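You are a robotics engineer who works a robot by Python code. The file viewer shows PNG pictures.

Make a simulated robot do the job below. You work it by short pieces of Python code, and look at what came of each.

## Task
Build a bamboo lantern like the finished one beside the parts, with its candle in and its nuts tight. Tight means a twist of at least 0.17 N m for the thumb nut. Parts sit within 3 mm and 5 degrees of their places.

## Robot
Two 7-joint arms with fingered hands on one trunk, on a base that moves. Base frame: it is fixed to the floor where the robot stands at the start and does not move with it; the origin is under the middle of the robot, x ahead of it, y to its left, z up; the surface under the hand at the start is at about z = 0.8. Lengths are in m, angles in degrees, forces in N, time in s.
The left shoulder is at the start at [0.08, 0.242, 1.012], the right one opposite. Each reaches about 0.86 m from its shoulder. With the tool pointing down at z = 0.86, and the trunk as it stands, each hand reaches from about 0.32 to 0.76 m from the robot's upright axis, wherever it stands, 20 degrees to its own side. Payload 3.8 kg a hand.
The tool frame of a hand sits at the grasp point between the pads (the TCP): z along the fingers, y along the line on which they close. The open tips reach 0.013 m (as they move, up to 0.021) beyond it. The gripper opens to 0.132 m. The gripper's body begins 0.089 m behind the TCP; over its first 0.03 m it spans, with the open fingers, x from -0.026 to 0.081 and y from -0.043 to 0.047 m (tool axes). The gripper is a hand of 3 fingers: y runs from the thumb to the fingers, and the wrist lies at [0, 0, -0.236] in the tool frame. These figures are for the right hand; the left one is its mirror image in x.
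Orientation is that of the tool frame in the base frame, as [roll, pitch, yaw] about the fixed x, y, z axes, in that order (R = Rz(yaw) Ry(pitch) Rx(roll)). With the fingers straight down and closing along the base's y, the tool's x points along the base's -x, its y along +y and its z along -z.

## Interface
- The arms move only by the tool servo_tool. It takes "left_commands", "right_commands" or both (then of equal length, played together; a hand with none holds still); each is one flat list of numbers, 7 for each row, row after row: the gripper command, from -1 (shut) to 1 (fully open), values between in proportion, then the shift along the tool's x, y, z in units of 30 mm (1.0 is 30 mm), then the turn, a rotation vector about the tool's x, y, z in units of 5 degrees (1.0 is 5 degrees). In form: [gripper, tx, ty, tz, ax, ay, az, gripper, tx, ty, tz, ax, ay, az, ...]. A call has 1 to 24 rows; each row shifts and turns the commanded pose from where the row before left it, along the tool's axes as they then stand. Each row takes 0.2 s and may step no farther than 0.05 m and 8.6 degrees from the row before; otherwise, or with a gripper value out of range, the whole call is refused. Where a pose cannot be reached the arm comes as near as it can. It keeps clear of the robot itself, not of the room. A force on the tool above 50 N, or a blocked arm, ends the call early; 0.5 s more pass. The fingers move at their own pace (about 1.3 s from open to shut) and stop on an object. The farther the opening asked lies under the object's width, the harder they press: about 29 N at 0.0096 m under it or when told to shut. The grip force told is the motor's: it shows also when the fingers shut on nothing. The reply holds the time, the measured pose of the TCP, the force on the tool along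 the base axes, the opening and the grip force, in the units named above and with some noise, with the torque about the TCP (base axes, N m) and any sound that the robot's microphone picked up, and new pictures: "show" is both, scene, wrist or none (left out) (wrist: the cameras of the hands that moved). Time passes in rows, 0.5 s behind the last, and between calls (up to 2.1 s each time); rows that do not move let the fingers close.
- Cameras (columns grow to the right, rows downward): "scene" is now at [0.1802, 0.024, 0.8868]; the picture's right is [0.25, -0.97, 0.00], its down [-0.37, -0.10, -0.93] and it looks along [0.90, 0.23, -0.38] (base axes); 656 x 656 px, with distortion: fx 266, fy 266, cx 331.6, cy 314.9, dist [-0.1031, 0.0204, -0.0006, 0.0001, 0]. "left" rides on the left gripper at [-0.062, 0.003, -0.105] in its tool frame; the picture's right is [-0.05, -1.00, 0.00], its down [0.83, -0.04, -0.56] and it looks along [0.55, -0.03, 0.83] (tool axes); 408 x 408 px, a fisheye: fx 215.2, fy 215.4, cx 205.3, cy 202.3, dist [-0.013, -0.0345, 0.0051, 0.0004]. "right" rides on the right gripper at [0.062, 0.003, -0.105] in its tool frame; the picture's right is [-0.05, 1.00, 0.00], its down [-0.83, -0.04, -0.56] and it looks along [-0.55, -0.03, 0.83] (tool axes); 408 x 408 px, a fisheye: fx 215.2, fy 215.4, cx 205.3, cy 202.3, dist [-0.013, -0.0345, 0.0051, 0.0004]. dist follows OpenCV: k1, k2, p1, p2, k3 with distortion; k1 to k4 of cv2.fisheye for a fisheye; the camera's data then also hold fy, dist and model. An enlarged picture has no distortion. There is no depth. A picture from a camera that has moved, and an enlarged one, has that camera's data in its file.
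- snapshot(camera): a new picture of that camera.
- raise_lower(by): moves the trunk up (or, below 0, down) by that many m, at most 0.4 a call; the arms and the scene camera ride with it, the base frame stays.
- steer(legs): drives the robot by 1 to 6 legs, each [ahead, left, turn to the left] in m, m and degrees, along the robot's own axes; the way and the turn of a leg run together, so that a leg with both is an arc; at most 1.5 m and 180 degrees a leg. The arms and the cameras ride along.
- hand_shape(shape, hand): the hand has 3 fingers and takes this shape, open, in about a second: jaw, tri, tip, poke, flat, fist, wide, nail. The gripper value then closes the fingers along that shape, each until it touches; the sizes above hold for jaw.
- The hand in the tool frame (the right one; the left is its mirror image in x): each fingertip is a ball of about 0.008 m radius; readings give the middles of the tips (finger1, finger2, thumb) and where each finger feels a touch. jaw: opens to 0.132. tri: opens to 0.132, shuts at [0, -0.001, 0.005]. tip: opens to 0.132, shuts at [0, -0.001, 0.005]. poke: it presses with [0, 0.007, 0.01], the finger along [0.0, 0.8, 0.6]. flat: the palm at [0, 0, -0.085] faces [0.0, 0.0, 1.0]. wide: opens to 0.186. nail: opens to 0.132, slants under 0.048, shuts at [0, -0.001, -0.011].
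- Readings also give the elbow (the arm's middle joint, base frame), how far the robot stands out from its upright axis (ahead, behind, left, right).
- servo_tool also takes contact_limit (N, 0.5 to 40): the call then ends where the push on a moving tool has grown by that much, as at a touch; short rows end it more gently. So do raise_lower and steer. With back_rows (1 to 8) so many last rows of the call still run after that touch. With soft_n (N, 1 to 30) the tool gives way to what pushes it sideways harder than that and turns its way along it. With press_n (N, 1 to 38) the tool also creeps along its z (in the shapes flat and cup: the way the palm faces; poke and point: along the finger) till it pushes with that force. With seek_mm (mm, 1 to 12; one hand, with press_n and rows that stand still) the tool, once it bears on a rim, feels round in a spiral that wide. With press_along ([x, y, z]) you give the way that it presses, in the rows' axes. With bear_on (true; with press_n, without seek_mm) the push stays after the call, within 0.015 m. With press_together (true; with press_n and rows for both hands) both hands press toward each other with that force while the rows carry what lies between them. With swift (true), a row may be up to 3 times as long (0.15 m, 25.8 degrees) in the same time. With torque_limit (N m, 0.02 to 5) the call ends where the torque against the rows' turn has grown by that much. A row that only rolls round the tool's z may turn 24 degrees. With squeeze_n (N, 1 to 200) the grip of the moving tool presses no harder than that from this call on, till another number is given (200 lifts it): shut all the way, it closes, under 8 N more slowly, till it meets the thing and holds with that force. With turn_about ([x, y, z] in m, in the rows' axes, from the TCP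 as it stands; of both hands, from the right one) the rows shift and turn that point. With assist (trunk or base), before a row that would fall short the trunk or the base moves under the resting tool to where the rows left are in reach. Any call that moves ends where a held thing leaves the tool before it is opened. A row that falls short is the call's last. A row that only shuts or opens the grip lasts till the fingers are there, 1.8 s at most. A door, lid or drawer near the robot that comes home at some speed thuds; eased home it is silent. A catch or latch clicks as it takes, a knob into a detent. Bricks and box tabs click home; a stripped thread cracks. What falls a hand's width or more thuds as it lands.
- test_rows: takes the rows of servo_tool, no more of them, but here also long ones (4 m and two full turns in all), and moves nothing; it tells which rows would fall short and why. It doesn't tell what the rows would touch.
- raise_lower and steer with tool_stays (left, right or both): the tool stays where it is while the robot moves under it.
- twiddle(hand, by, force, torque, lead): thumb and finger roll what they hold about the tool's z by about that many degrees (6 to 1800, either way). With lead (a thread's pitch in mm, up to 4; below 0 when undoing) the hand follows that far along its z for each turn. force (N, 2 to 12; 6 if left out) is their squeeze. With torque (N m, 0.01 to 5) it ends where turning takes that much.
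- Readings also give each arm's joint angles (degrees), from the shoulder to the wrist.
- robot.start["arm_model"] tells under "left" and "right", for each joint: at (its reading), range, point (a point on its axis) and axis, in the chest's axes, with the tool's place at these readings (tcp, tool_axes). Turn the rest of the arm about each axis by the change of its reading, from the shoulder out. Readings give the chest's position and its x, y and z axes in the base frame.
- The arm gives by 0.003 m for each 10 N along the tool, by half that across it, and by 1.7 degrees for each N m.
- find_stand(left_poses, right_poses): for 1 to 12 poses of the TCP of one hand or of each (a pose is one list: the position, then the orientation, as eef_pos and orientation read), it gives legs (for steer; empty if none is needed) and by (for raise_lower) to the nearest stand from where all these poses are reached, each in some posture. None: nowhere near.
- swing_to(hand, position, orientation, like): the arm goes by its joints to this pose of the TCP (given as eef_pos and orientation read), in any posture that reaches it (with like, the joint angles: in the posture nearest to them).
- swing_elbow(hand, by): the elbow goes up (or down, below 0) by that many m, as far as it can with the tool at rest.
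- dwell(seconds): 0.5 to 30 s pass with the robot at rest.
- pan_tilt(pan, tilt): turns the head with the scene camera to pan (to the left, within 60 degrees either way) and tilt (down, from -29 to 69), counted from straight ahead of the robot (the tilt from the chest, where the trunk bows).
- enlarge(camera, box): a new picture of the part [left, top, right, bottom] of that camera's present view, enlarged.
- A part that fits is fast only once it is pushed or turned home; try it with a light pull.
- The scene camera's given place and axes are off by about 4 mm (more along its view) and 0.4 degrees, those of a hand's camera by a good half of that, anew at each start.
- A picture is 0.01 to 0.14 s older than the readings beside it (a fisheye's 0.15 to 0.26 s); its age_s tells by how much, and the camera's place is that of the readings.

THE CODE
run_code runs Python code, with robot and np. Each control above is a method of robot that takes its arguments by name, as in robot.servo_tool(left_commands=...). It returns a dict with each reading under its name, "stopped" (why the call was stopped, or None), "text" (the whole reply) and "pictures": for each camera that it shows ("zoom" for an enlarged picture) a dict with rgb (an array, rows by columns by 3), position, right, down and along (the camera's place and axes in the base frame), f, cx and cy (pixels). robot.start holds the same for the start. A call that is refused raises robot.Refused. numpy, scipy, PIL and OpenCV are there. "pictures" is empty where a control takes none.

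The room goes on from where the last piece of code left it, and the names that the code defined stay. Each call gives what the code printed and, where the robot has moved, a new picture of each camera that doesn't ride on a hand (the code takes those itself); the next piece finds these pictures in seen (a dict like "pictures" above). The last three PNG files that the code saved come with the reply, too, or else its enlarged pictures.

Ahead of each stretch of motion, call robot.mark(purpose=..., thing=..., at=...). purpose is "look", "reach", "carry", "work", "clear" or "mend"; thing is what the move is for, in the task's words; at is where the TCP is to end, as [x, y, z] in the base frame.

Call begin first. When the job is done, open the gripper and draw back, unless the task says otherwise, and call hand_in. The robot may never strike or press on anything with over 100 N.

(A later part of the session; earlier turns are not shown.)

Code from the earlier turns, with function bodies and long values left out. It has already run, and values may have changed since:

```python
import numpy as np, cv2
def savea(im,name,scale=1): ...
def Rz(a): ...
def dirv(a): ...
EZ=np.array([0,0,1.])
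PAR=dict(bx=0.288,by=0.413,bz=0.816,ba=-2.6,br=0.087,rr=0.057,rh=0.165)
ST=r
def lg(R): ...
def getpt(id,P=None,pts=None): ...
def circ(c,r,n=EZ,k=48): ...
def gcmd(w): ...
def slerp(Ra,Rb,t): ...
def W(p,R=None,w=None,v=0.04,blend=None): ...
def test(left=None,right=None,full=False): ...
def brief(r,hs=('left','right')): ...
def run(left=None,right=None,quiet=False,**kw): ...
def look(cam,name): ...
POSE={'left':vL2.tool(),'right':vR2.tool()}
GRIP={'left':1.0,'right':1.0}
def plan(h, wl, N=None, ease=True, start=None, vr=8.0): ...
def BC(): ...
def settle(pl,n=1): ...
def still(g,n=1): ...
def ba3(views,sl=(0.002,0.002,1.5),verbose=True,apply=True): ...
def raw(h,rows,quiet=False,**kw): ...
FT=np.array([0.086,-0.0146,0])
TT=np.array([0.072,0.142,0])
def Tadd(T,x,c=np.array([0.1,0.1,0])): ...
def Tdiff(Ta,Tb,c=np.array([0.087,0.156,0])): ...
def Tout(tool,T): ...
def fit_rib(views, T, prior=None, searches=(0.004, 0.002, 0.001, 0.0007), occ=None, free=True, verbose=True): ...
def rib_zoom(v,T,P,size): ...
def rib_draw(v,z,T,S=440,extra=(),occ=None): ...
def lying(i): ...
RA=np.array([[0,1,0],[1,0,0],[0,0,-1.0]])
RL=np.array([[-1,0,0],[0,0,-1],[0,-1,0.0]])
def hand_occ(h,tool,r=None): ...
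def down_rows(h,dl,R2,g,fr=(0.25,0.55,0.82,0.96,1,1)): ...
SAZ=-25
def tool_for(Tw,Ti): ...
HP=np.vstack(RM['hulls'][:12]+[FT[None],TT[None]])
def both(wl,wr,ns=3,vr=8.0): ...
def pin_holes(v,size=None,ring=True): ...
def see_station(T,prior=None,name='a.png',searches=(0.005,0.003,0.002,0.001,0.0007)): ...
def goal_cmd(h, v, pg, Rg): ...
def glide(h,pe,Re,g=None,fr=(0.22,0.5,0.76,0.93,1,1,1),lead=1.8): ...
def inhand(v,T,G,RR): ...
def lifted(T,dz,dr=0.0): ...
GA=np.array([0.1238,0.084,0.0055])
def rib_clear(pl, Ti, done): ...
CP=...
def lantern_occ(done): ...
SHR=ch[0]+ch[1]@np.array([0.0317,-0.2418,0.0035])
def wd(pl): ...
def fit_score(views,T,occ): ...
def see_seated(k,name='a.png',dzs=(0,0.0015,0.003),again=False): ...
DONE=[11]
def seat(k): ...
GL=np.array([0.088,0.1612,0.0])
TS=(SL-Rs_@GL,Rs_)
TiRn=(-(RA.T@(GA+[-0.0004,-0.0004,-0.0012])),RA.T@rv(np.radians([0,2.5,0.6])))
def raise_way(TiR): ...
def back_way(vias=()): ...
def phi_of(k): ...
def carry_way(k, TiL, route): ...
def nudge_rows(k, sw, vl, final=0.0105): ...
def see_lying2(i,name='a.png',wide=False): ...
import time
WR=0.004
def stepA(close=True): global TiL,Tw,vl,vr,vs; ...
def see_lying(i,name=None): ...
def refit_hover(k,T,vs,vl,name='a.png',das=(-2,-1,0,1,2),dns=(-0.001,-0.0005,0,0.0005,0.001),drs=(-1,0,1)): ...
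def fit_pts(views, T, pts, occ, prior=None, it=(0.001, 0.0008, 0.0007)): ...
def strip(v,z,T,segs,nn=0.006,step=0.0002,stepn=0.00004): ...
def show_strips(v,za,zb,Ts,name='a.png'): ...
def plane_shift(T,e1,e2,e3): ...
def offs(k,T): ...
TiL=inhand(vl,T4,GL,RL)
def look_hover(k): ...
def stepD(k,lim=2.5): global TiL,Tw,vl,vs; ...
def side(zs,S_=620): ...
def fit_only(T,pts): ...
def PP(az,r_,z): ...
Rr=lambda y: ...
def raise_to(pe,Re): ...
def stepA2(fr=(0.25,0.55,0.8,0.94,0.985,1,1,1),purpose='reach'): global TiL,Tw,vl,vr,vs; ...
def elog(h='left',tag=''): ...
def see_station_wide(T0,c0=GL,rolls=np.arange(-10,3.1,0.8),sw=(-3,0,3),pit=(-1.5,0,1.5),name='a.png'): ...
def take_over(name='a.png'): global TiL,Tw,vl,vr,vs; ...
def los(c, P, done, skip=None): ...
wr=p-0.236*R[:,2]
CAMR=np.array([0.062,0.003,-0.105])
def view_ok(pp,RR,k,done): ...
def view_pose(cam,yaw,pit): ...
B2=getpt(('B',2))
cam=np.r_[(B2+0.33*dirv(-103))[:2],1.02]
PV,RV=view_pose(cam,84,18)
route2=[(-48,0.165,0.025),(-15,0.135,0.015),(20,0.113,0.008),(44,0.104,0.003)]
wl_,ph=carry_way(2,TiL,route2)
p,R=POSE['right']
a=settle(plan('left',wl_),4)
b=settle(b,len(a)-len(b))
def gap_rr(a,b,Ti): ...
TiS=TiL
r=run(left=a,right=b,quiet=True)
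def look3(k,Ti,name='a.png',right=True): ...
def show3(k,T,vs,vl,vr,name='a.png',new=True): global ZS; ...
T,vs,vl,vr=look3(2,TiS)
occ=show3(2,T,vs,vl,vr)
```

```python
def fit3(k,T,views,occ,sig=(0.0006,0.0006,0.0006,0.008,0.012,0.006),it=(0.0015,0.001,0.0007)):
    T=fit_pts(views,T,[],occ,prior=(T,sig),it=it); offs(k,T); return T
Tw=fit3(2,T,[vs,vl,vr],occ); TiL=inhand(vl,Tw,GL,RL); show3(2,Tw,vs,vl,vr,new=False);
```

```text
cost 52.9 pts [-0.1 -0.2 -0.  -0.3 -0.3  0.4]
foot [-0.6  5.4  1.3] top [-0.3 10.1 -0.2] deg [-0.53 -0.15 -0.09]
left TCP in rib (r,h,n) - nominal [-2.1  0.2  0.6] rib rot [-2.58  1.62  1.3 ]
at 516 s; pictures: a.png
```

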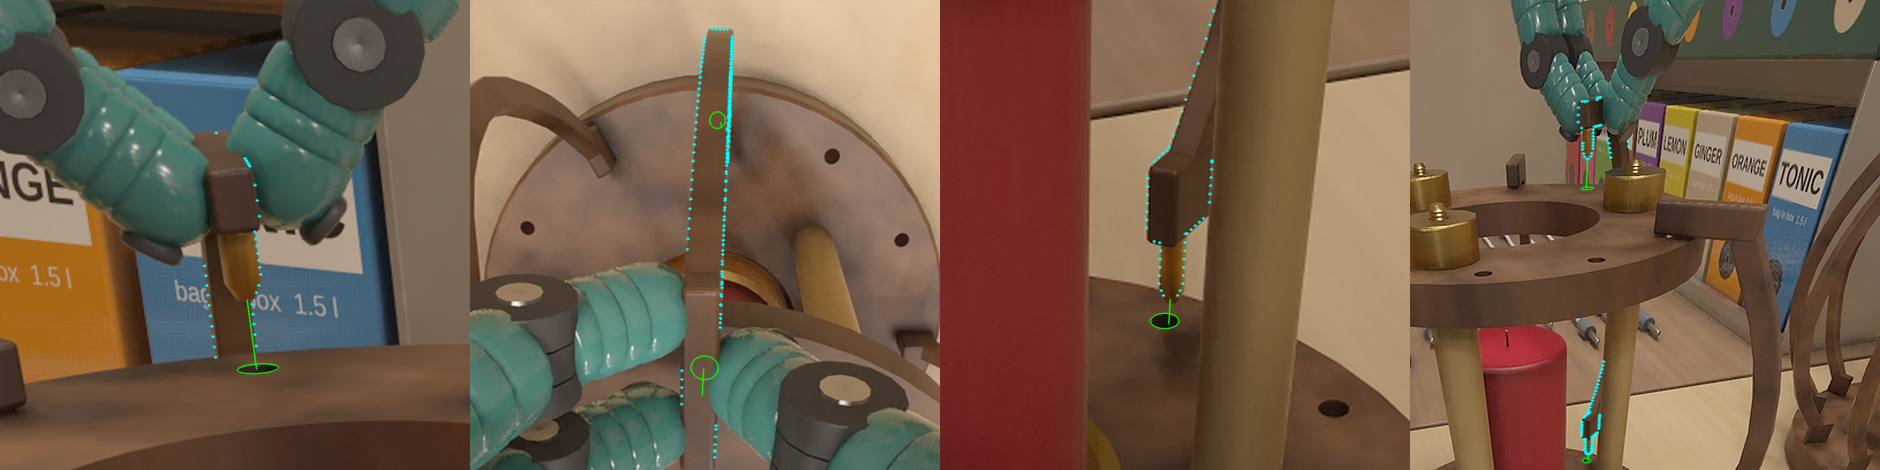

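```python
def go_gap(k,gap,fr=(0.45,0.85,1,1,1),lim=2.0,right=None,purpose='carry'):
    pe,Re=goal_cmd('left',vl,*tool_for(lifted(seat(k),0.0141+gap),TiL)); a=glide('left',pe,Re,fr=fr,lead=2.2)
    robot.mark(purpose=purpose,thing='rib',at=list(tool_for(seat(k),TiL)[0]))
    if right is not None:
        n=max(len(a),len(right)); a=settle(a,n-len(a)); right=settle(right,n-len(right))
    r=run(left=a,right=right,contact_limit=lim,quiet=True); print(r['stopped'],r['left_ft_force'],r['left_fingertips'],r['left_gripper_width'],r['left_finger_force']); elog('left','gap'); return r
def relook(k,right):
    global Tw,vs,vl,vr,TiL
    T,vs,vl,vr=look3(k,TiL,right=right); occ=show3(k,T,vs,vl,vr,name=None); Tw=fit3(k,T,[v_ for v_ in (vs,vl,vr) if v_ is not None],occ); TiL=inhand(vl,Tw,GL,RL); show3(k,Tw,vs,vl,vr,new=False)
go_gap(2,0.0012); relook(2,True)
```

```text
None [-0.4, -0.3, 0.7] [[-0.0116, 0.0097, 0.0047], [0.0123, 0.009, 0.0049], [-0.0006, -0.0091, 0.0038]] 0.0019 12.2
left gap reading - command [ 0.1  1.3 -0.7]
lantern moved [-0. -0.] mm -0.0 deg; rms 0.53 [('Lh', 7, [1.1, 0.5, 1.3], [0.04, 0.0, 0.04])]
lantern moved [-0. -0.] mm 0.0 deg; rms 0.39 [('Rh', 14, [0.2, 1.1, 0.4], [0.02, -0.06, -0.0])]
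foot [1.  0.5 0.2] top [ 0.8  5.1 -0. ] deg [-0.09 -0.14  0.1 ]
cost 72.9 pts [-0.2 -0.1  0.3  0.2 -0.   0.4]
foot [1.3 0.4 0.1] top [0.7 5.  0.1] deg [ 0.02 -0.15  0.24]
left TCP in rib (r,h,n) - nominal [-1.9  0.3  0.4] rib rot [-2.47  1.61  1.44]
at 517 s; pictures: scene, a.png
```

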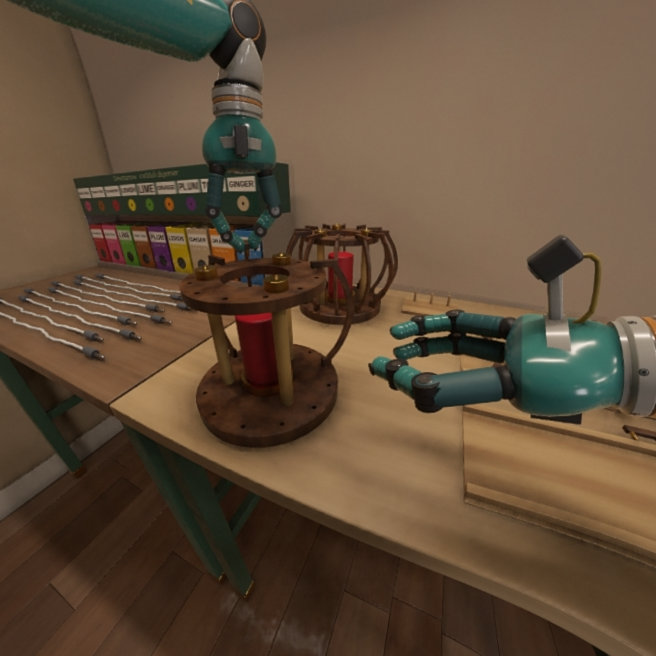

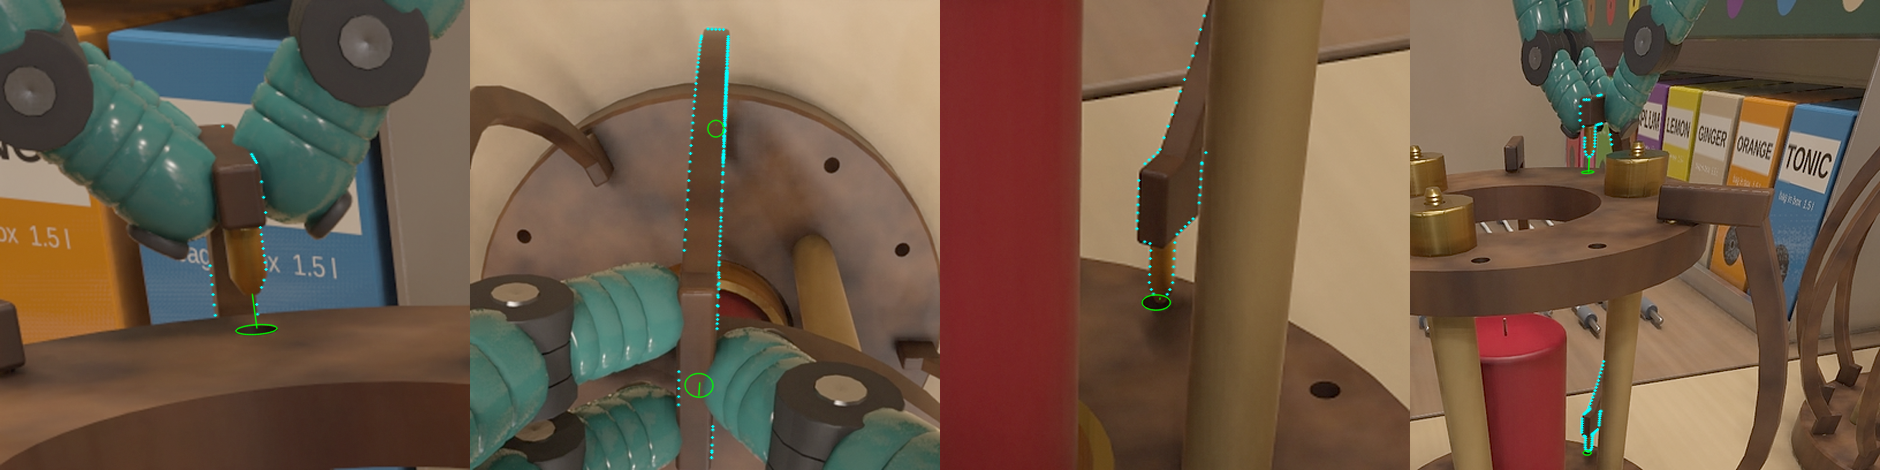

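```python
def insert(k,lim=2.5,right=None):
    pt,Rt=vl.tool(); f=Tw[0]+Tw[1]@FT-getpt(('B',k)); t=Tw[0]+Tw[1]@TT-getpt(('G',k,'1')); p,R=POSE['left']; g=GRIP['left']
    lat=-(0.6*f+0.4*t)*[1,1,0]*0.9; D=pt[2]-(PAR['gz1']+0.0137+0.0012); ds=[0,0.0005,0.0018,0.0035]
    while ds[-1]<D-1e-4: ds.append(min(D,ds[-1]+0.002))
    a=settle([(p+lat-d*EZ,R,g) for d in ds],1)
    robot.mark(purpose='work',thing='rib',at=list(a[-1][0]))
    r=run(left=a,contact_limit=lim,quiet=True); print('in',round(D,4),r['stopped'],r['left_ft_force'],r['left_fingertips'],r.get('left_touch'),r['left_gripper_width'],r['left_finger_force']); elog('left','in'); return r
insert(2); relook(2,True)
```

```text
in 0.0096 None [2.1, -0.6, 0.3] [[-0.0123, 0.0093, 0.0047], [0.0125, 0.0068, 0.0053], [0.0003, -0.0073, 0.003]] [[-0.0122, 0.0041, 0.0045], [0.0107, 0.0027, 0.0047], [0.0007, -0.0032, 0.003]] 0.0015 11.7
left in reading - command [-0.   1.6  0.5]
lantern moved [-0. -0.] mm -0.0 deg; rms 0.41 [('Lh', 7, [0.6, 0.5, 0.9], [0.02, -0.02, 0.01])]
lantern moved [-0. -0.] mm -0.0 deg; rms 0.50 [('Rh', 10, [0.2, 1.3, 0.6], [0.05, -0.09, 0.01])]
foot [ 0.1 -8.4 -1.1] top [-0.4 -3.8 -1. ] deg [ 0.05 -0.14  0.22]
cost 73.0 pts [-1.  -0.5  0.4  0.2  1.9  1.8]
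foot [ 1.3 -8.7 -1.1] top [-0.8 -4.3 -0.5] deg [0.12 1.18 0.82]
left TCP in rib (r,h,n) - nominal [-1.3  0.6  0.1] rib rot [-2.4   2.95  2.02]
at 519 s; pictures: scene, a.png
```

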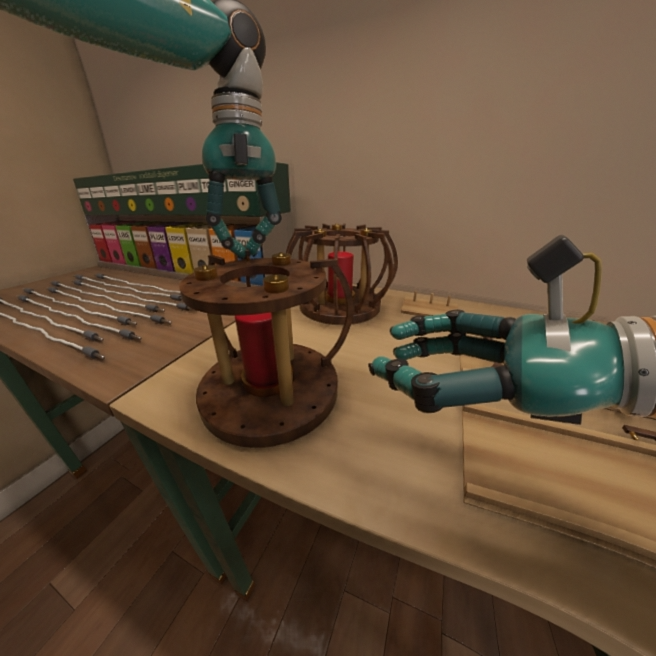

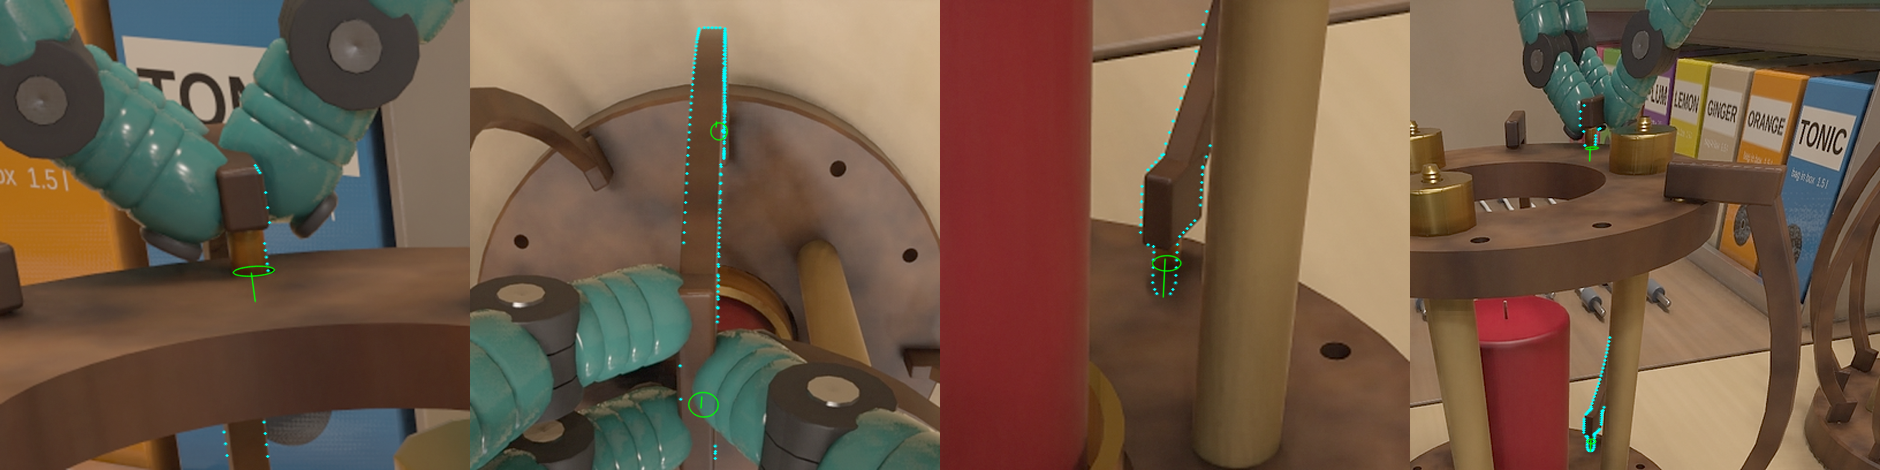

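```python
def release(k,lat=None,right=None,ws=(0.0045,0.0045,0.0078,0.0078)):
    global Tw,vs,vl
    p,R=POSE['left']; pt,Rt=vl.tool(); S=seat(k)
    if lat is None: lat=-((pt+Rt@np.array([0,-0.0005,0.004])-S[0])@S[1][:,2])
    lat=float(np.clip(lat,-0.0015,0.0015)); q=p+lat*S[1][:,2]; g=gcmd(0.016)
    a=[(q,R,gcmd(w)) for w in ws]+[(q+d*EZ,R,g) for d in (0.0,0.002,0.008,0.013,0.014,0.014)]
    robot.mark(purpose='clear',thing='rib',at=list(a[-1][0]))
    if right is not None: n=max(len(a),len(right)); a=settle(a,n-len(a)); right=settle(right,n-len(right))
    r=run(left=a,right=right,quiet=True); print('lat',round(lat*1000,1),r['stopped'],r['left_ft_force'],r.get('sound'))
    Tw,vs,vl=see_seated(k,dzs=(-0.0005,0.001,0.0025,0.004))
    if k not in DONE: DONE.append(k)
    return Tdiff(seat(k),Tw)
d=release(2)
```

```text
lat 0.3 None [-0.6, -0.2, -0.4] None
lantern moved [-0.04 -0.03] mm 0.01 deg; rms 0.16 [('Sh', 15, [0.0, 0.0, 0.0], [-0.01, -0.01, -0.0])]
rib fit [('scene', 51, 47, 0.05, 15, [-0.0, 0.0, 0.0], [-0.01, -0.01, -0.01]), ('left', 210, 139, 0.21, 7, [1.5, 0.1, 0.4], [0.01, -0.04, 0.05])] sd foot,top [[0.4, 0.17, 0.14], [0.24, 0.18, 0.11]]
off seat: top pin (r,h,n) [ 0.2  0.1 -0.3] foot [ 0.2  0.1 -0.2] deg [-0.2  1.6 -0. ]
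at 522 s; pictures: scene, a.png
```

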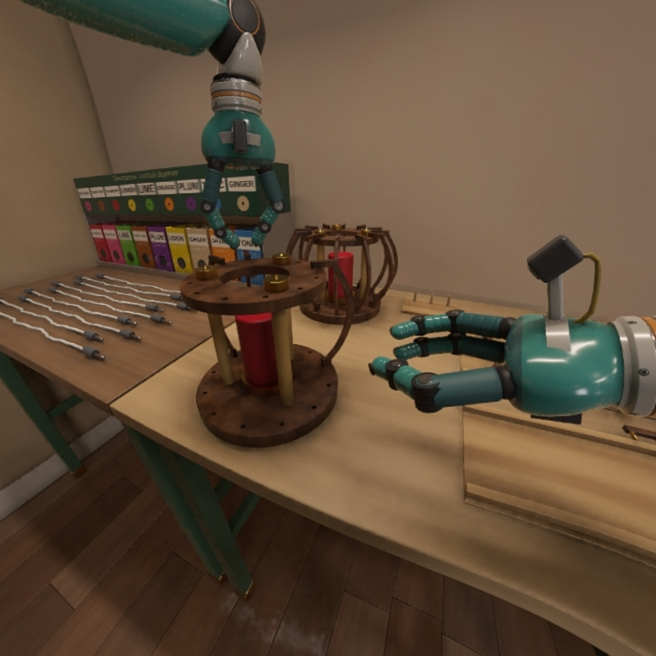

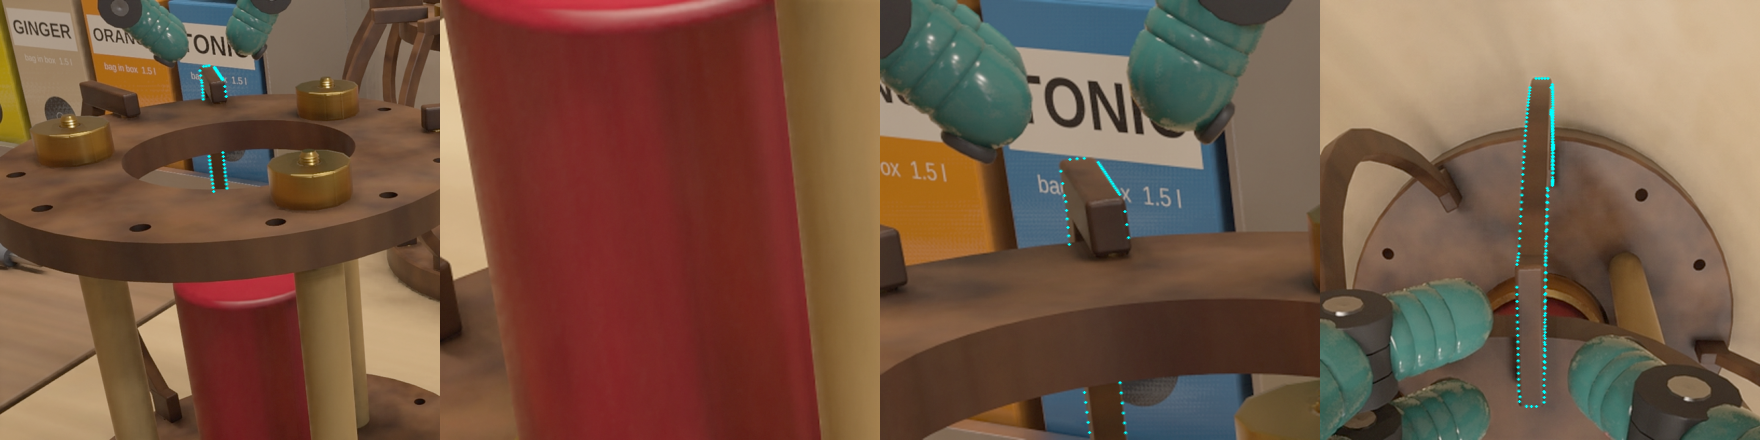

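```python
vr=look('right','Rh'); pin_holes(vr,60); ba3([vr],sl=(1e-6,1e-6,1e-4),apply=False,verbose=False)
zf=rib_zoom(vr,Tw,(0.088,0.003,0),30); im0=rib_draw(vr,zf,Tw,400)
def next_way2(i):
    p,R=POSE['right']; Ti=lying(i); pg=Ti[0]+Ti[1]@(GA+[0.001,0,0]); Rg=Ti[1]@RA; p1=p-0.022*R[:,2]+[0.02,0,0]; p3=pg+[0,0.008,0.06]
    for off in np.arange(0,0.16,0.01):
        pm=(p1+p3)/2+[off,0,-0.25*off]
        wl_=[W(p1,slerp(R,Rg,0.06),v=0.025,blend=0.02),W(pm,slerp(R,Rg,0.55),w=0.030,blend=0.06),W(p3,Rg,blend=0.035),W(pg+0.022*EZ,v=0.02)]
        if wd(plan('right',wl_)).min()>0.29: break
    print('bow',off); return wl_
a,b=both(back_way(),next_way2(3),ns=3); print(len(a),min((hand_occ('right',(p,R))[:,2]-hand_occ('right',(p,R))[:,3]).min() for p,R,g_ in b))
if test(left=a,right=b):
    robot.mark(purpose='reach',thing='rib',at=list(b[-1][0]-0.022*EZ))
    r=run(left=a,right=b,quiet=True); LYAW=SAZ; print(r['stopped'],r['right_joint angles'],r['left_joint angles'])
    Tl,dl=see_lying2(3,'b.png'); print(dl)
savea(im0,'a.png',1)
```

```text
bow 0.06
20 0.8286
rows 20 | every row is in reach
None [20.4, 79.6, -21.9, 122.3, -104.7, 86.1, -30.5] [112.1, 18.8, -71.1, 69.8, -78.9, 96.3, -63.0]
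[(205, 0, 0, 1.5), (121, -1.5, 0, 1.5), (113, 1.5, 0, 1.5), (91, 1.5, 0, 0.0), (84, -1.5, 0, 0.0)]
rib fit [('right', 288, 207, 0.13, 0, [0.0, 0.0, 0.0], [0.0, 0.0, 0.0])] sd foot,top [[0.08, 0.08, 0.2], [0.07, 0.07, 0.22]]
vs nominal [ 1.4  0.7 -0.1] [-0.06  0.02  0.43] score 222.42621433703363
[ 0.0009  0.0004 -0.0243]
at 526 s; pictures: scene, b.png, a.png
```

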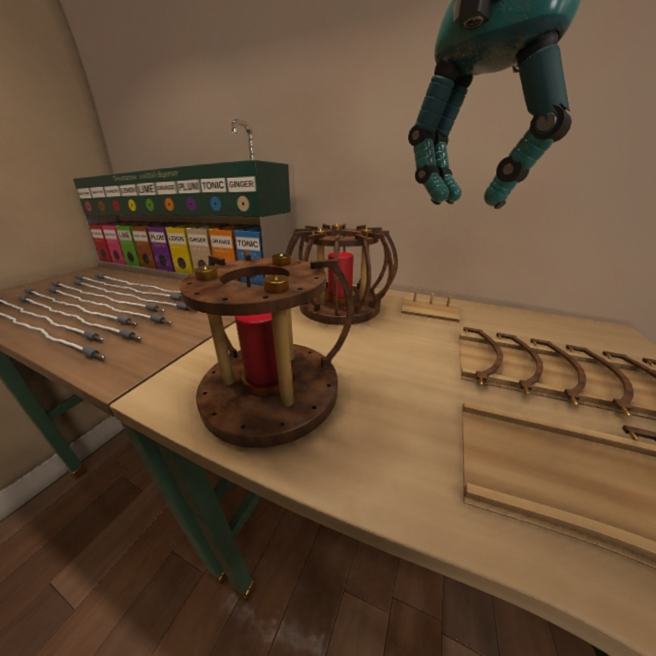

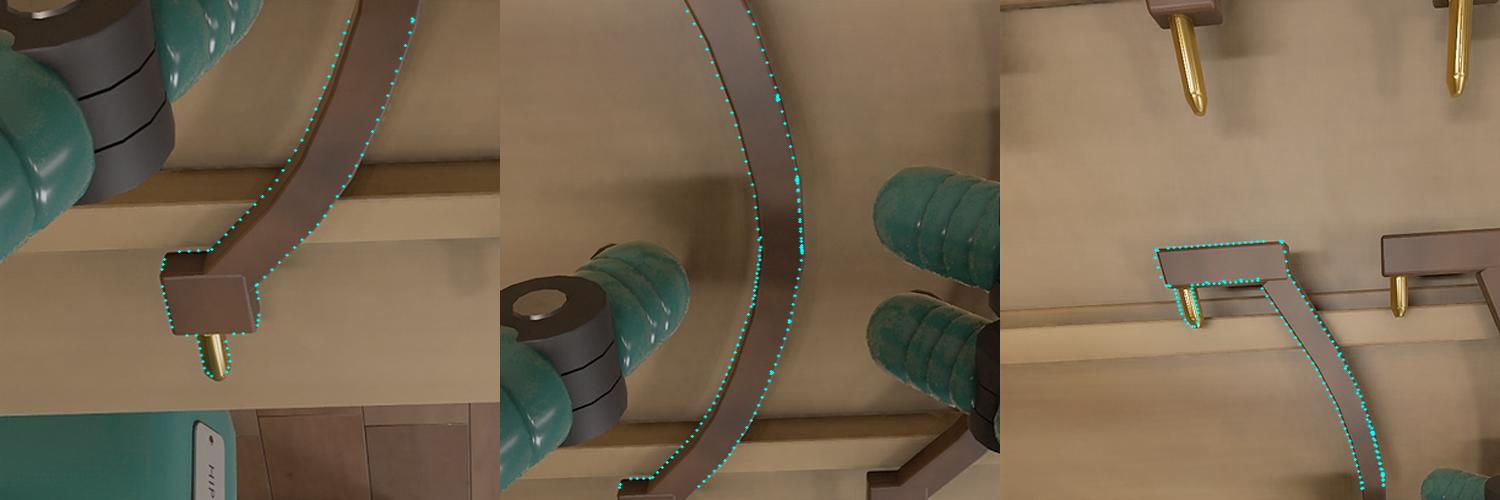

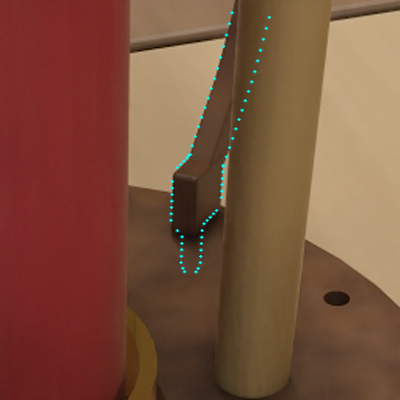

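```python
def check_down(name=None):
    v=look('right','RL'); zs=[rib_zoom(v,Tl,P,s) for P,s in (((0.10,0.02,0),100),((0.12,0.075,0),140),((0.105,0.135,0),160))]
    occ=hand_occ('right',v.tool()); T=fit_rib([v],Tl,prior=(None,Tl,[0.002,0.002,0.0005,0.003,0.003,0.01]),occ=occ,free=False,searches=(0.002,0.001,0.0007),verbose=False)
    Ti=inhand(v,T,GA,RA); e=Ti[1].T@(-Ti[0])-GA
    if name: savea(np.hstack([rib_draw(v,z,T,450,occ=occ) for z in zs]),name,1)
    return abs(e[0])<0.003 and abs(e[1])<0.003 and abs(e[2])<0.0016
def right_down():
    robot.mark(purpose='reach',thing='rib',at=list(POSE['right'][0]+dl))
    r=run(right=down_rows('right',dl,Tl[1]@RA,GRIP['right']),contact_limit=3,quiet=True)
    if r['stopped']: brief(r); return False
    return check_down()
def stepA(left=True):
    global Tw,vs,vl,vr,TiL,LYAW
    g0=GRIP['right']; GRIP['right']=gcmd(WR)
    a,b=both(back_way() if left else None,raise_way(TiRn),ns=4)
    zz=[(Tout((p,R),TiRn)[0]+HP@Tout((p,R),TiRn)[1].T)[:,2].min() for p,R,g in b]
    if min(zz[4:])<0.835 or not test(left=a,right=b): GRIP['right']=g0; print('path',np.round(zz,3)); return False
    robot.mark(purpose='reach',thing='rib',at=list(POSE['right'][0]))
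    r=raw('right',still(gcmd(WR),2),squeeze_n=14,quiet=True); t=r.get('right_touch'); print('right',r['right_gripper_width'],r['right_finger_force'],t)
    if r['right_finger_force']<3.5 or r['right_gripper_width']<0.003 or not t or sum(x is not None for x in t)<3: print('right does not hold'); return False
    robot.mark(purpose='carry',thing='rib',at=list(tool_for(TS,TiRn)[0]))
    r=run(left=a,right=b,quiet=True); LYAW=SAZ
    if r['stopped'] or r['right_finger_force']<3: brief(r); return False
    print('q',r['right_joint angles'],r['left_joint angles'],r['right_gripper_width'],r['right_finger_force']); elog('left','station hover')
    Tw,vs,vl,vr=see_station(Tout(POSE['right'],TiRn),searches=(0.006,0.004,0.003,0.002,0.001,0.0007)); inhand(vr,Tw,GA,RA); return True
print(right_down() and stepA(left=False))
```

```text
right TCP in rib (r,h,n) - nominal [-0.4  1.5 -0.7] rib rot [-0.03  0.15  0.  ]
rows 21 | every row is in reach
right 0.0061 5.5 [[0.0125, 0.0063, 0.0032], [-0.0085, 0.0042, 0.0053], [-0.0014, -0.0034, 0.0038]]
q [6.8, 43.9, -21.8, 125.1, -153.7, 10.4, -76.2] [111.9, 18.7, -71.1, 69.7, -78.9, 96.3, -63.6] 0.0063 7.1
left station hover reading - command [-0.1 -0.2 -0.1]
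rib fit [('scene', 52, 4, 1.18, 13, [-0.1, 0.0, 0.1], [0.0, -0.01, -0.01]), ('left', 83, 40, 0.33, 4, [0.8, 0.6, 0.1], [0.02, -0.03, 0.02]), ('right', 102, 40, 0.38, 3, [0.4, 1.9, -0.4], [0.02, -0.01, -0.04])] sd foot,top [[0.41, 0.21, 0.28], [0.31, 0.22, 0.32]]
right TCP in rib (r,h,n) - nominal [-4.5 -5.5  1.3] rib rot [-0.59  1.19  0.4 ]
True
at 533 s; pictures: scene, a.png
```

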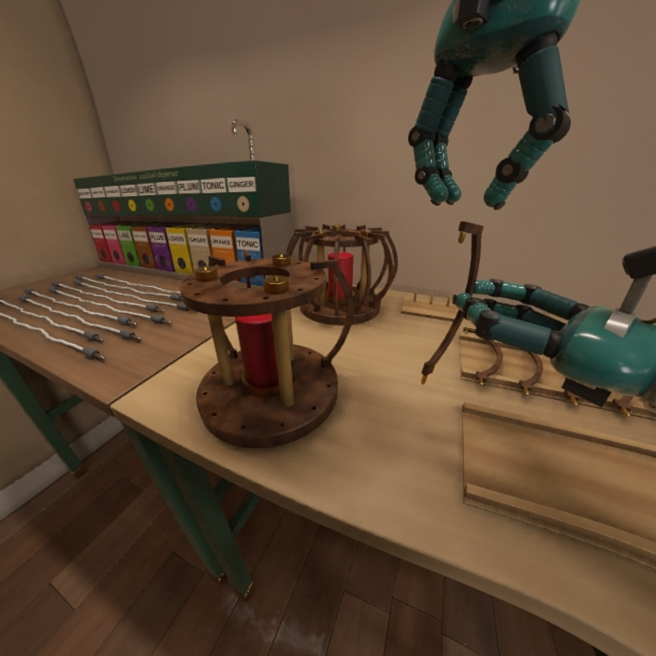

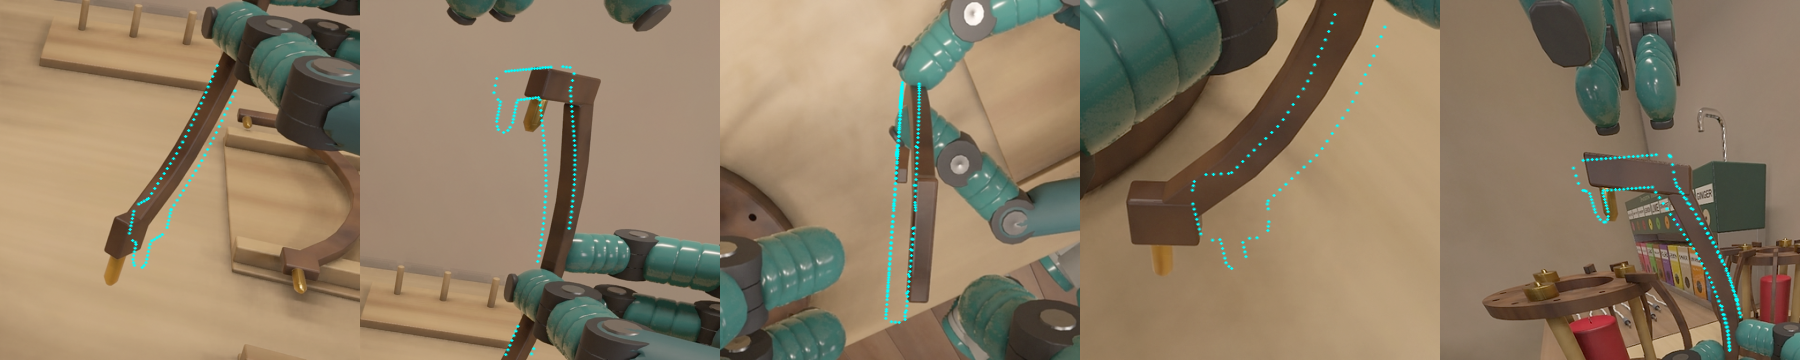

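```python
def refit_multi(views,T0,c0,occ,rolls=(-4,0,4),pits=(-6,-3,0,3),sws=(0,),good=None):
    res=[]; d0=[v_.d.copy() for v_ in views]
    for a_,b_,c_ in sorted([(a_,b_,c_) for a_ in rolls for b_ in sws for c_ in pits],key=lambda x:np.hypot(x[0],x[2])):
        for v_,d in zip(views,d0): v_.d=d.copy()
        try: T=fit_rib(views,Tadd(T0,np.r_[0,0,0,np.radians([a_,b_,c_])],c=c0),occ=occ,searches=(0.005,0.003,0.002,0.001,0.0007),verbose=False)
        except Exception as e: continue
        res.append((fit_score(views,T,occ),(a_,b_,c_),T,[v_.d.copy() for v_ in views]))
        if good and res[-1][0]>good: break
    res.sort(key=lambda x:-x[0]); print([(round(x[0]),x[1]) for x in res[:5]])
    for v_,d in zip(views,res[0][3]): v_.d=d
    return fit_rib(views,res[0][2],occ=occ,searches=(0.001,0.0007))
def draw_station(T,name='a.png'):
    occ=np.vstack([hand_occ('right',vr.tool()),hand_occ('left',vl.tool())])
    savea(np.hstack([rib_draw(vv,z,T,360,occ=occ) for vv in (vs,vl,vr) for z in vv.zs if z.get('rib')]),name,1)
t0=time.time()
for v_ in (vs,vl,vr): v_.d=np.zeros(6); ba3([v_],sl=(1e-6,1e-6,1e-4),apply=False,verbose=False)
occ=np.vstack([hand_occ('right',vr.tool()),hand_occ('left',vl.tool())])
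Tw=refit_multi([vs,vl,vr],Tout(POSE['right'],TiRn),GA,occ,rolls=(0,4),pits=(-7,-4,0)); inhand(vr,Tw,GA,RA); draw_station(Tw); print(time.time()-t0,ST['right_fingertips'],ST.get('right_touch'))
```

```text
[(287, (4, 0, -7)), (278, (0, 0, -7)), (257, (0, 0, -4)), (228, (4, 0, -4)), (207, (4, 0, 0))]
rib fit [('scene', 138, 84, 0.24, 13, [0.0, 0.1, 0.1], [-0.0, -0.0, -0.0]), ('left', 91, 53, 0.2, 4, [0.8, 0.3, 0.3], [0.04, -0.03, 0.01]), ('right', 193, 93, 0.32, 3, [0.5, 1.2, 0.2], [0.01, -0.03, -0.05])] sd foot,top [[0.24, 0.12, 0.18], [0.21, 0.12, 0.16]]
right TCP in rib (r,h,n) - nominal [-2.9  0.2  2.6] rib rot [ 4.21  2.11 -6.26]
17.32889413833618 [[0.0111, 0.0116, 0.0041], [-0.0116, 0.0098, 0.0047], [0.0001, -0.0117, 0.0035]] [[0.0115, 0.0052, 0.0043], [-0.0091, 0.0039, 0.005], [0.0006, -0.0048, 0.0045]]
at 533 s; pictures: a.png
```

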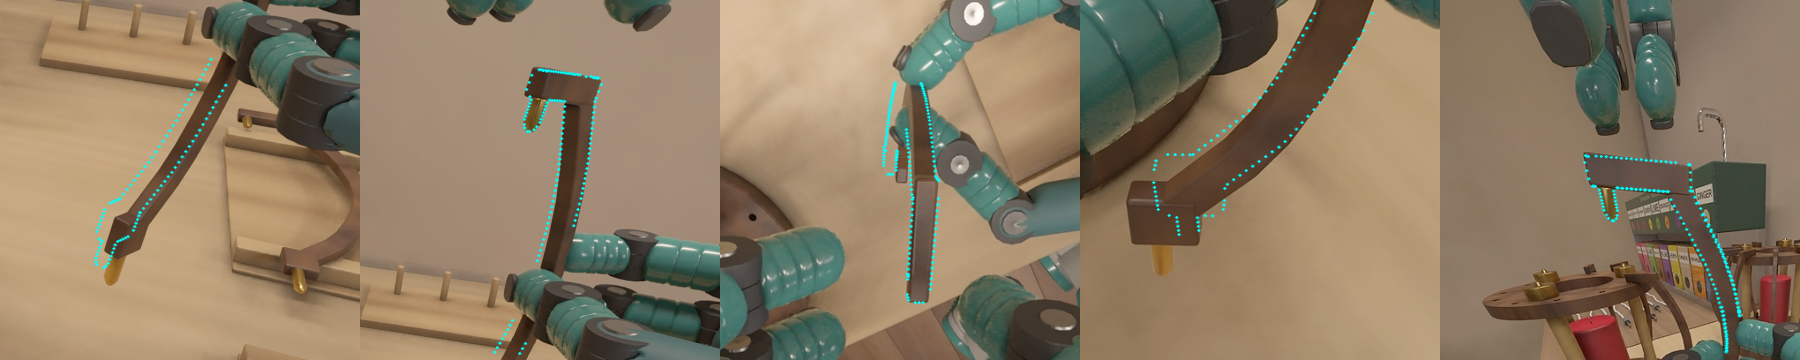

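```python
def zrib(v_): return [z for z in v_.zs if z.get('rib')]
def P360(v_,i,u,w,P,s=0.5): return (v_,zrib(v_)[i],(u*620/360,w*620/360),P,(s,s))
for v_ in (vs,vl,vr): v_.d=np.zeros(6); ba3([v_],sl=(1e-6,1e-6,1e-4),apply=False,verbose=False)
pts=[P360(vs,0,109,285,FT),P360(vs,1,171,131,TT),P360(vr,0,83,275,FT),P360(vr,1,171,221,TT),P360(vl,0,200,301,(0.0678,0.1604,0)),P360(vl,0,206,181,(0.1028,0.1604,0))]
T=fit_only(Tw,pts); Tw=fit_rib([vs,vl,vr],T,occ=occ,searches=(0.002,0.001,0.0007)); inhand(vr,Tw,GA,RA); draw_station(Tw); print(fit_score([vs,vl,vr],Tw,occ)); print(np.degrees(Tdiff(TS,Tw,GL)[3:]),Tdiff(TS,Tw,GL)[:3]*1000)
```

```text
[ 1.1  0.3 -0.3  0.6 -0.5 -1.4 -0.8  0.2 -0.1  0.1  0.  -1. ]
rib fit [('scene', 219, 199, 0.17, 13, [-0.1, 0.0, 0.0], [0.02, -0.01, -0.01]), ('left', 103, 96, 0.06, 4, [1.0, 0.3, 0.3], [0.03, -0.02, 0.04]), ('right', 245, 159, 0.18, 3, [0.4, 1.6, 0.5], [-0.05, -0.08, -0.04])] sd foot,top [[0.15, 0.12, 0.13], [0.19, 0.12, 0.16]]
right TCP in rib (r,h,n) - nominal [-1.2  1.6 -0.7] rib rot [ 1.54  2.52 -8.03]
411.45441373435835
[ 1.5801  0.0159 -8.8062] [10.0815  2.2219  5.5447]
at 533 s; pictures: a.png
```

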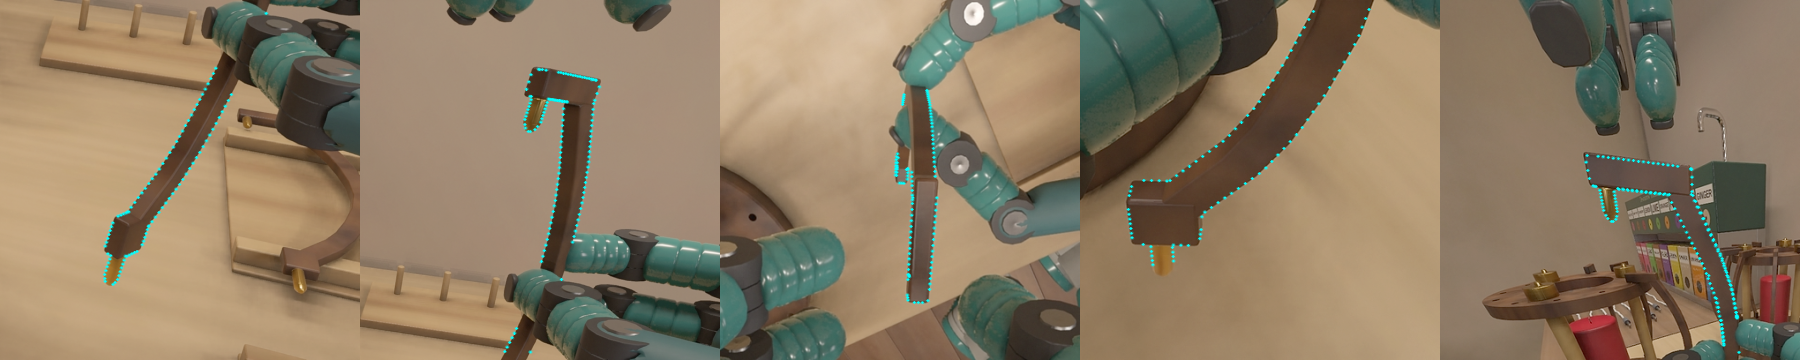

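```python
def grip_r(k): return 0.0880 if k in (0,4,8) else 0.0863
def left_down(k,ej=(0.0004,0.0007,0.0005),fr=(0.25,0.55,0.8,0.94,0.985,1,1,1)):
    global Tw,vs,vl,vr,TiL
    Gk=np.array([grip_r(k),0.1614,0.0003]); pe,Re=goal_cmd('left',vl,Tw[0]+Tw[1]@Gk,Tw[1]@RL)
    pe=pe+0.8*((np.array(ST['left_eef_pos'])-POSE['left'][0])-np.array(ej)); a=glide('left',pe,Re,fr=fr)
    if not test(left=a): return False
    robot.mark(purpose='reach',thing='rib',at=list(pe))
    r=run(left=a,contact_limit=3,quiet=True); elog('left','grasp')
    if r['stopped']: brief(r); return False
    Tw,vs,vl,vr=see_station(Tw,searches=(0.003,0.002,0.001,0.0007)); TiL=inhand(vl,Tw,GL,RL); e=TiL[1].T@(-TiL[0])-Gk; print('off target',(e*1000).round(1))
    r_=Gk[0]+e[0]
    return (0.0865 if k in (0,4,8) else 0.0835)<r_<0.0893 and -0.0016<e[1]<0.0014 and abs(e[2])<0.0025
print(left_down(1))
```

```text
rows 8 | every row is in reach
left grasp reading - command [0.6 0.4 0.3]
rib fit [('scene', 205, 164, 0.17, 13, [-0.1, -0.1, -0.0], [0.02, -0.01, -0.0]), ('left', 155, 137, 0.14, 4, [0.2, 0.5, -0.2], [-0.01, -0.01, 0.01]), ('right', 211, 124, 0.2, 3, [0.4, 1.5, 0.4], [-0.03, -0.07, -0.05])] sd foot,top [[0.18, 0.12, 0.14], [0.21, 0.12, 0.16]]
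left TCP in rib (r,h,n) - nominal [-3.3 -0.9  1.7] rib rot [-0.99  0.43 -0.59]
off target [-1.6 -1.1  1.4]
True
at 536 s; pictures: scene, a.png
```

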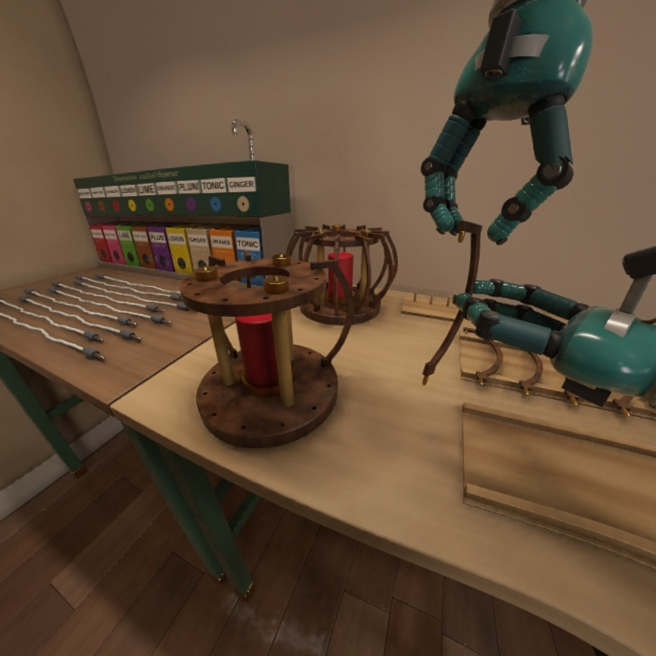

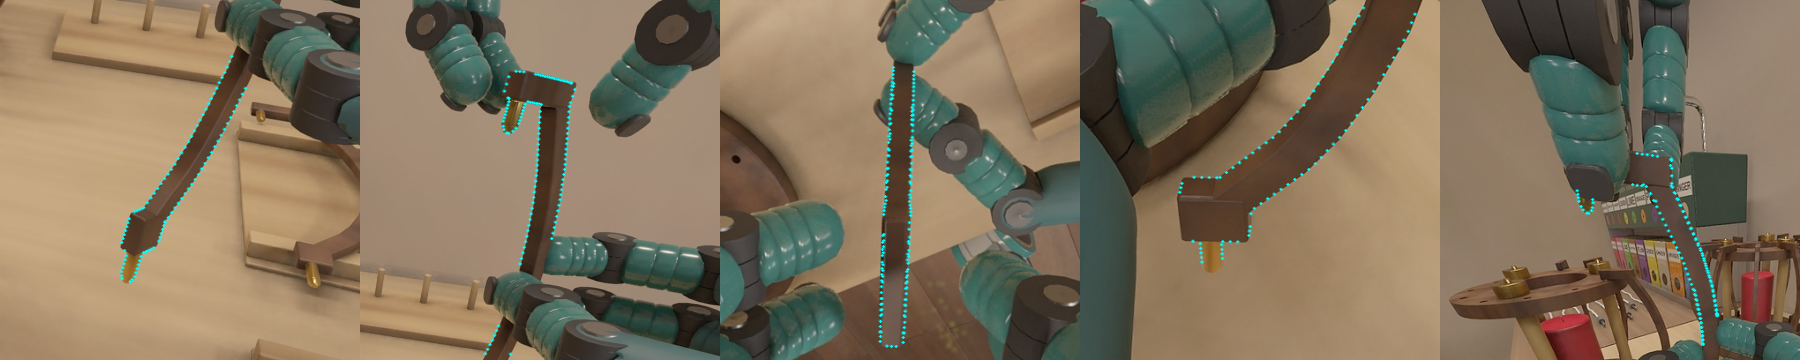

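```python
print(take_over()); print(fit_score([vs,vl,vr],Tw,np.vstack([hand_occ('right',vr.tool()),hand_occ('left',vl.tool())])))
```

```text
left 0.0023 11.4 [[-0.0125, 0.0032, 0.0049], [0.0107, 0.0032, 0.005], [-0.0001, -0.0033, 0.0039]] [0.1, -0.4, 0.9] [0.4, 0.6, -0.1]
[[152.7, -1.8, 0.0, 1.0], [155.3, -1.8, -2.0, 0.0], [195.2, -1.8, 0.0, 0.0]]
rib fit [('scene', 170, 164, 0.15, 13, [-0.1, 0.0, 0.1], [0.0, -0.02, -0.01]), ('left', 189, 185, 0.08, 5, [0.3, -0.1, 0.0], [-0.01, 0.0, 0.02]), ('right', 207, 116, 0.22, 1, [0.5, 2.5, -1.0], [0.08, -0.04, -0.06])] sd foot,top [[0.17, 0.13, 0.13], [0.2, 0.13, 0.16]]
left TCP in rib (r,h,n) - nominal [-3.1 -0.7 -0.2] rib rot [-2.03  3.27 -0.34]
[[-0.0113, 0.0093, 0.0049], [0.0116, 0.0076, 0.0061], [-0.0001, -0.0104, 0.004]] [[-0.0123, 0.0033, 0.0051], [0.0112, 0.0017, 0.005], [-0.0002, -0.003, 0.0052]] 0.0024 11.6
True
368.22947985282167
at 539 s; pictures: scene, a.png
```

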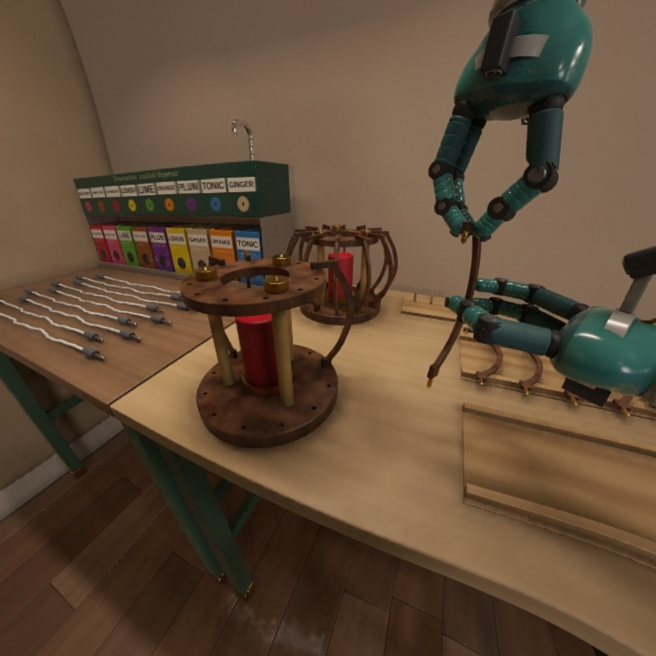

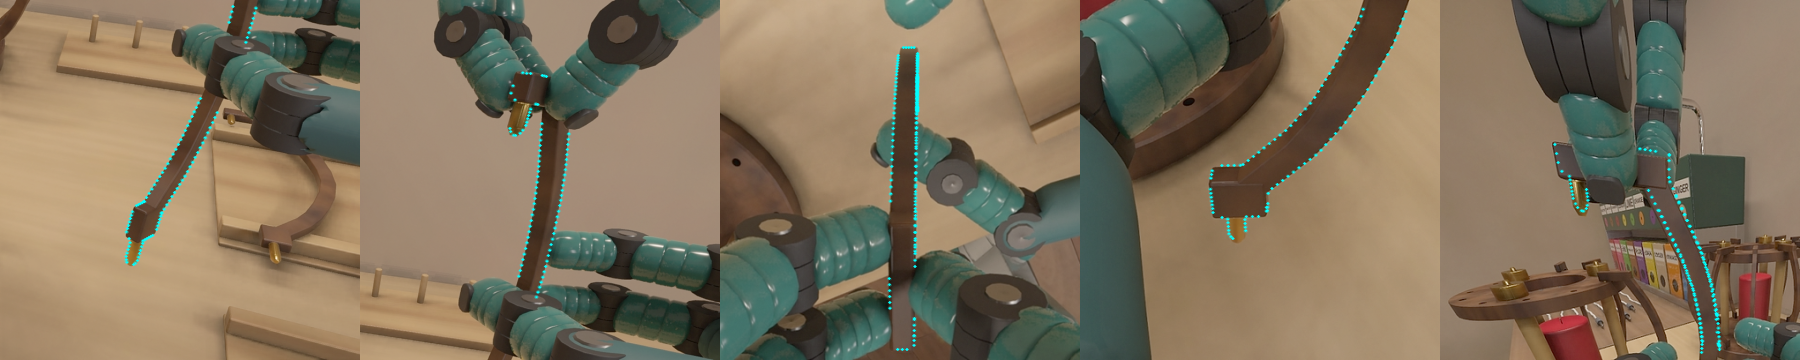

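```python
def carry(k,route,wr=None,wait=4,go=True):
    global LYAW,TiS
    wl_,ph=carry_way(k,TiL,route); p,R=POSE['right']
    if wait:
        a=settle(plan('left',wl_),4); b=[(p,R,GRIP['right'])]*wait+plan('right',wr,N=len(a)-4-wait); b=settle(b,len(a)-len(b))
    else: a,b=both(wl_,wr,ns=4)
    c=rib_clear(a,TiL,DONE); gr=gap_rr(a,b,TiL) if b else [99]; print(len(a),c,gr[:6],min(gr))
    if min(c)<3 or min(c[:-9] or [9])<7 or min(gr)<3 or not test(left=a,right=b) or not go: return False
    TiS=TiL; robot.mark(purpose='carry',thing='rib',at=list(ph)); r=run(left=a,right=b,quiet=True); LYAW=phi_of(k)
    print(r['stopped'],'q',r['left_joint angles'],r['left_fingertips'],r['left_gripper_width'],r['left_finger_force']); elog('left','hover')
    return not r['stopped']
PV1,RV1=view_pose((0.30,0.105,1.02),77,10); print(PV1,view_ok(PV1,RV1,1,DONE),np.linalg.norm(PV1-0.236*RV1[:,2]-SHR))
vo=view_ok(PV1,RV1,1,DONE)
if vo[0][0]>6 and vo[1]>5 and carry(1,[(-48,0.165,0.025),(-18,0.138,0.015),(10,0.106,0.005)],[W(PV1,RV1,v=0.015)]): relook(1,True)
```

```text
[0.3179 0.1959 0.9407] ((np.float64(12.3), 't0'), 14, 14, np.float64(0.38)) 0.3327204503895083
15 [68, 68, 64, 51, 21, 17, 29, 16, 8, 6, 6, 6, 6, 6, 6] [8, 15, 42, 81, 115, 148] 8
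rows 15 | every row is in reach
None q [101.0, 38.4, -77.8, 66.4, -83.4, 91.4, -48.5] [[-0.0113, 0.0093, 0.0049], [0.0116, 0.0076, 0.0061], [-0.0001, -0.0104, 0.004]] 0.0024 12.0
left hover reading - command [-0.3  0.4 -0.9]
lantern moved [-0. -0.] mm -0.0 deg; rms 0.34 [('Lh', 5, [0.4, 0.5, 0.6], [0.03, -0.01, 0.03])]
lantern moved [-0. -0.] mm -0.0 deg; rms 0.42 [('Rh', 8, [0.0, 1.0, 0.7], [0.02, -0.05, -0.01])]
foot [-0.3  5.3 -1.1] top [ 0.1 10.  -0.8] deg [ 0.12 -0.03 -0.08]
cost 27.0 pts [-0.5 -0.2  0.3 -0.2 -0.7  1.7]
foot [ 1.3  5.2 -0.6] top [-0.   9.7 -0.7] deg [ 0.03 -0.51  0.51]
left TCP in rib (r,h,n) - nominal [-2.8 -0.5 -0.4] rib rot [-2.11  2.8   0.26]
at 542 s; pictures: scene, a.png
```

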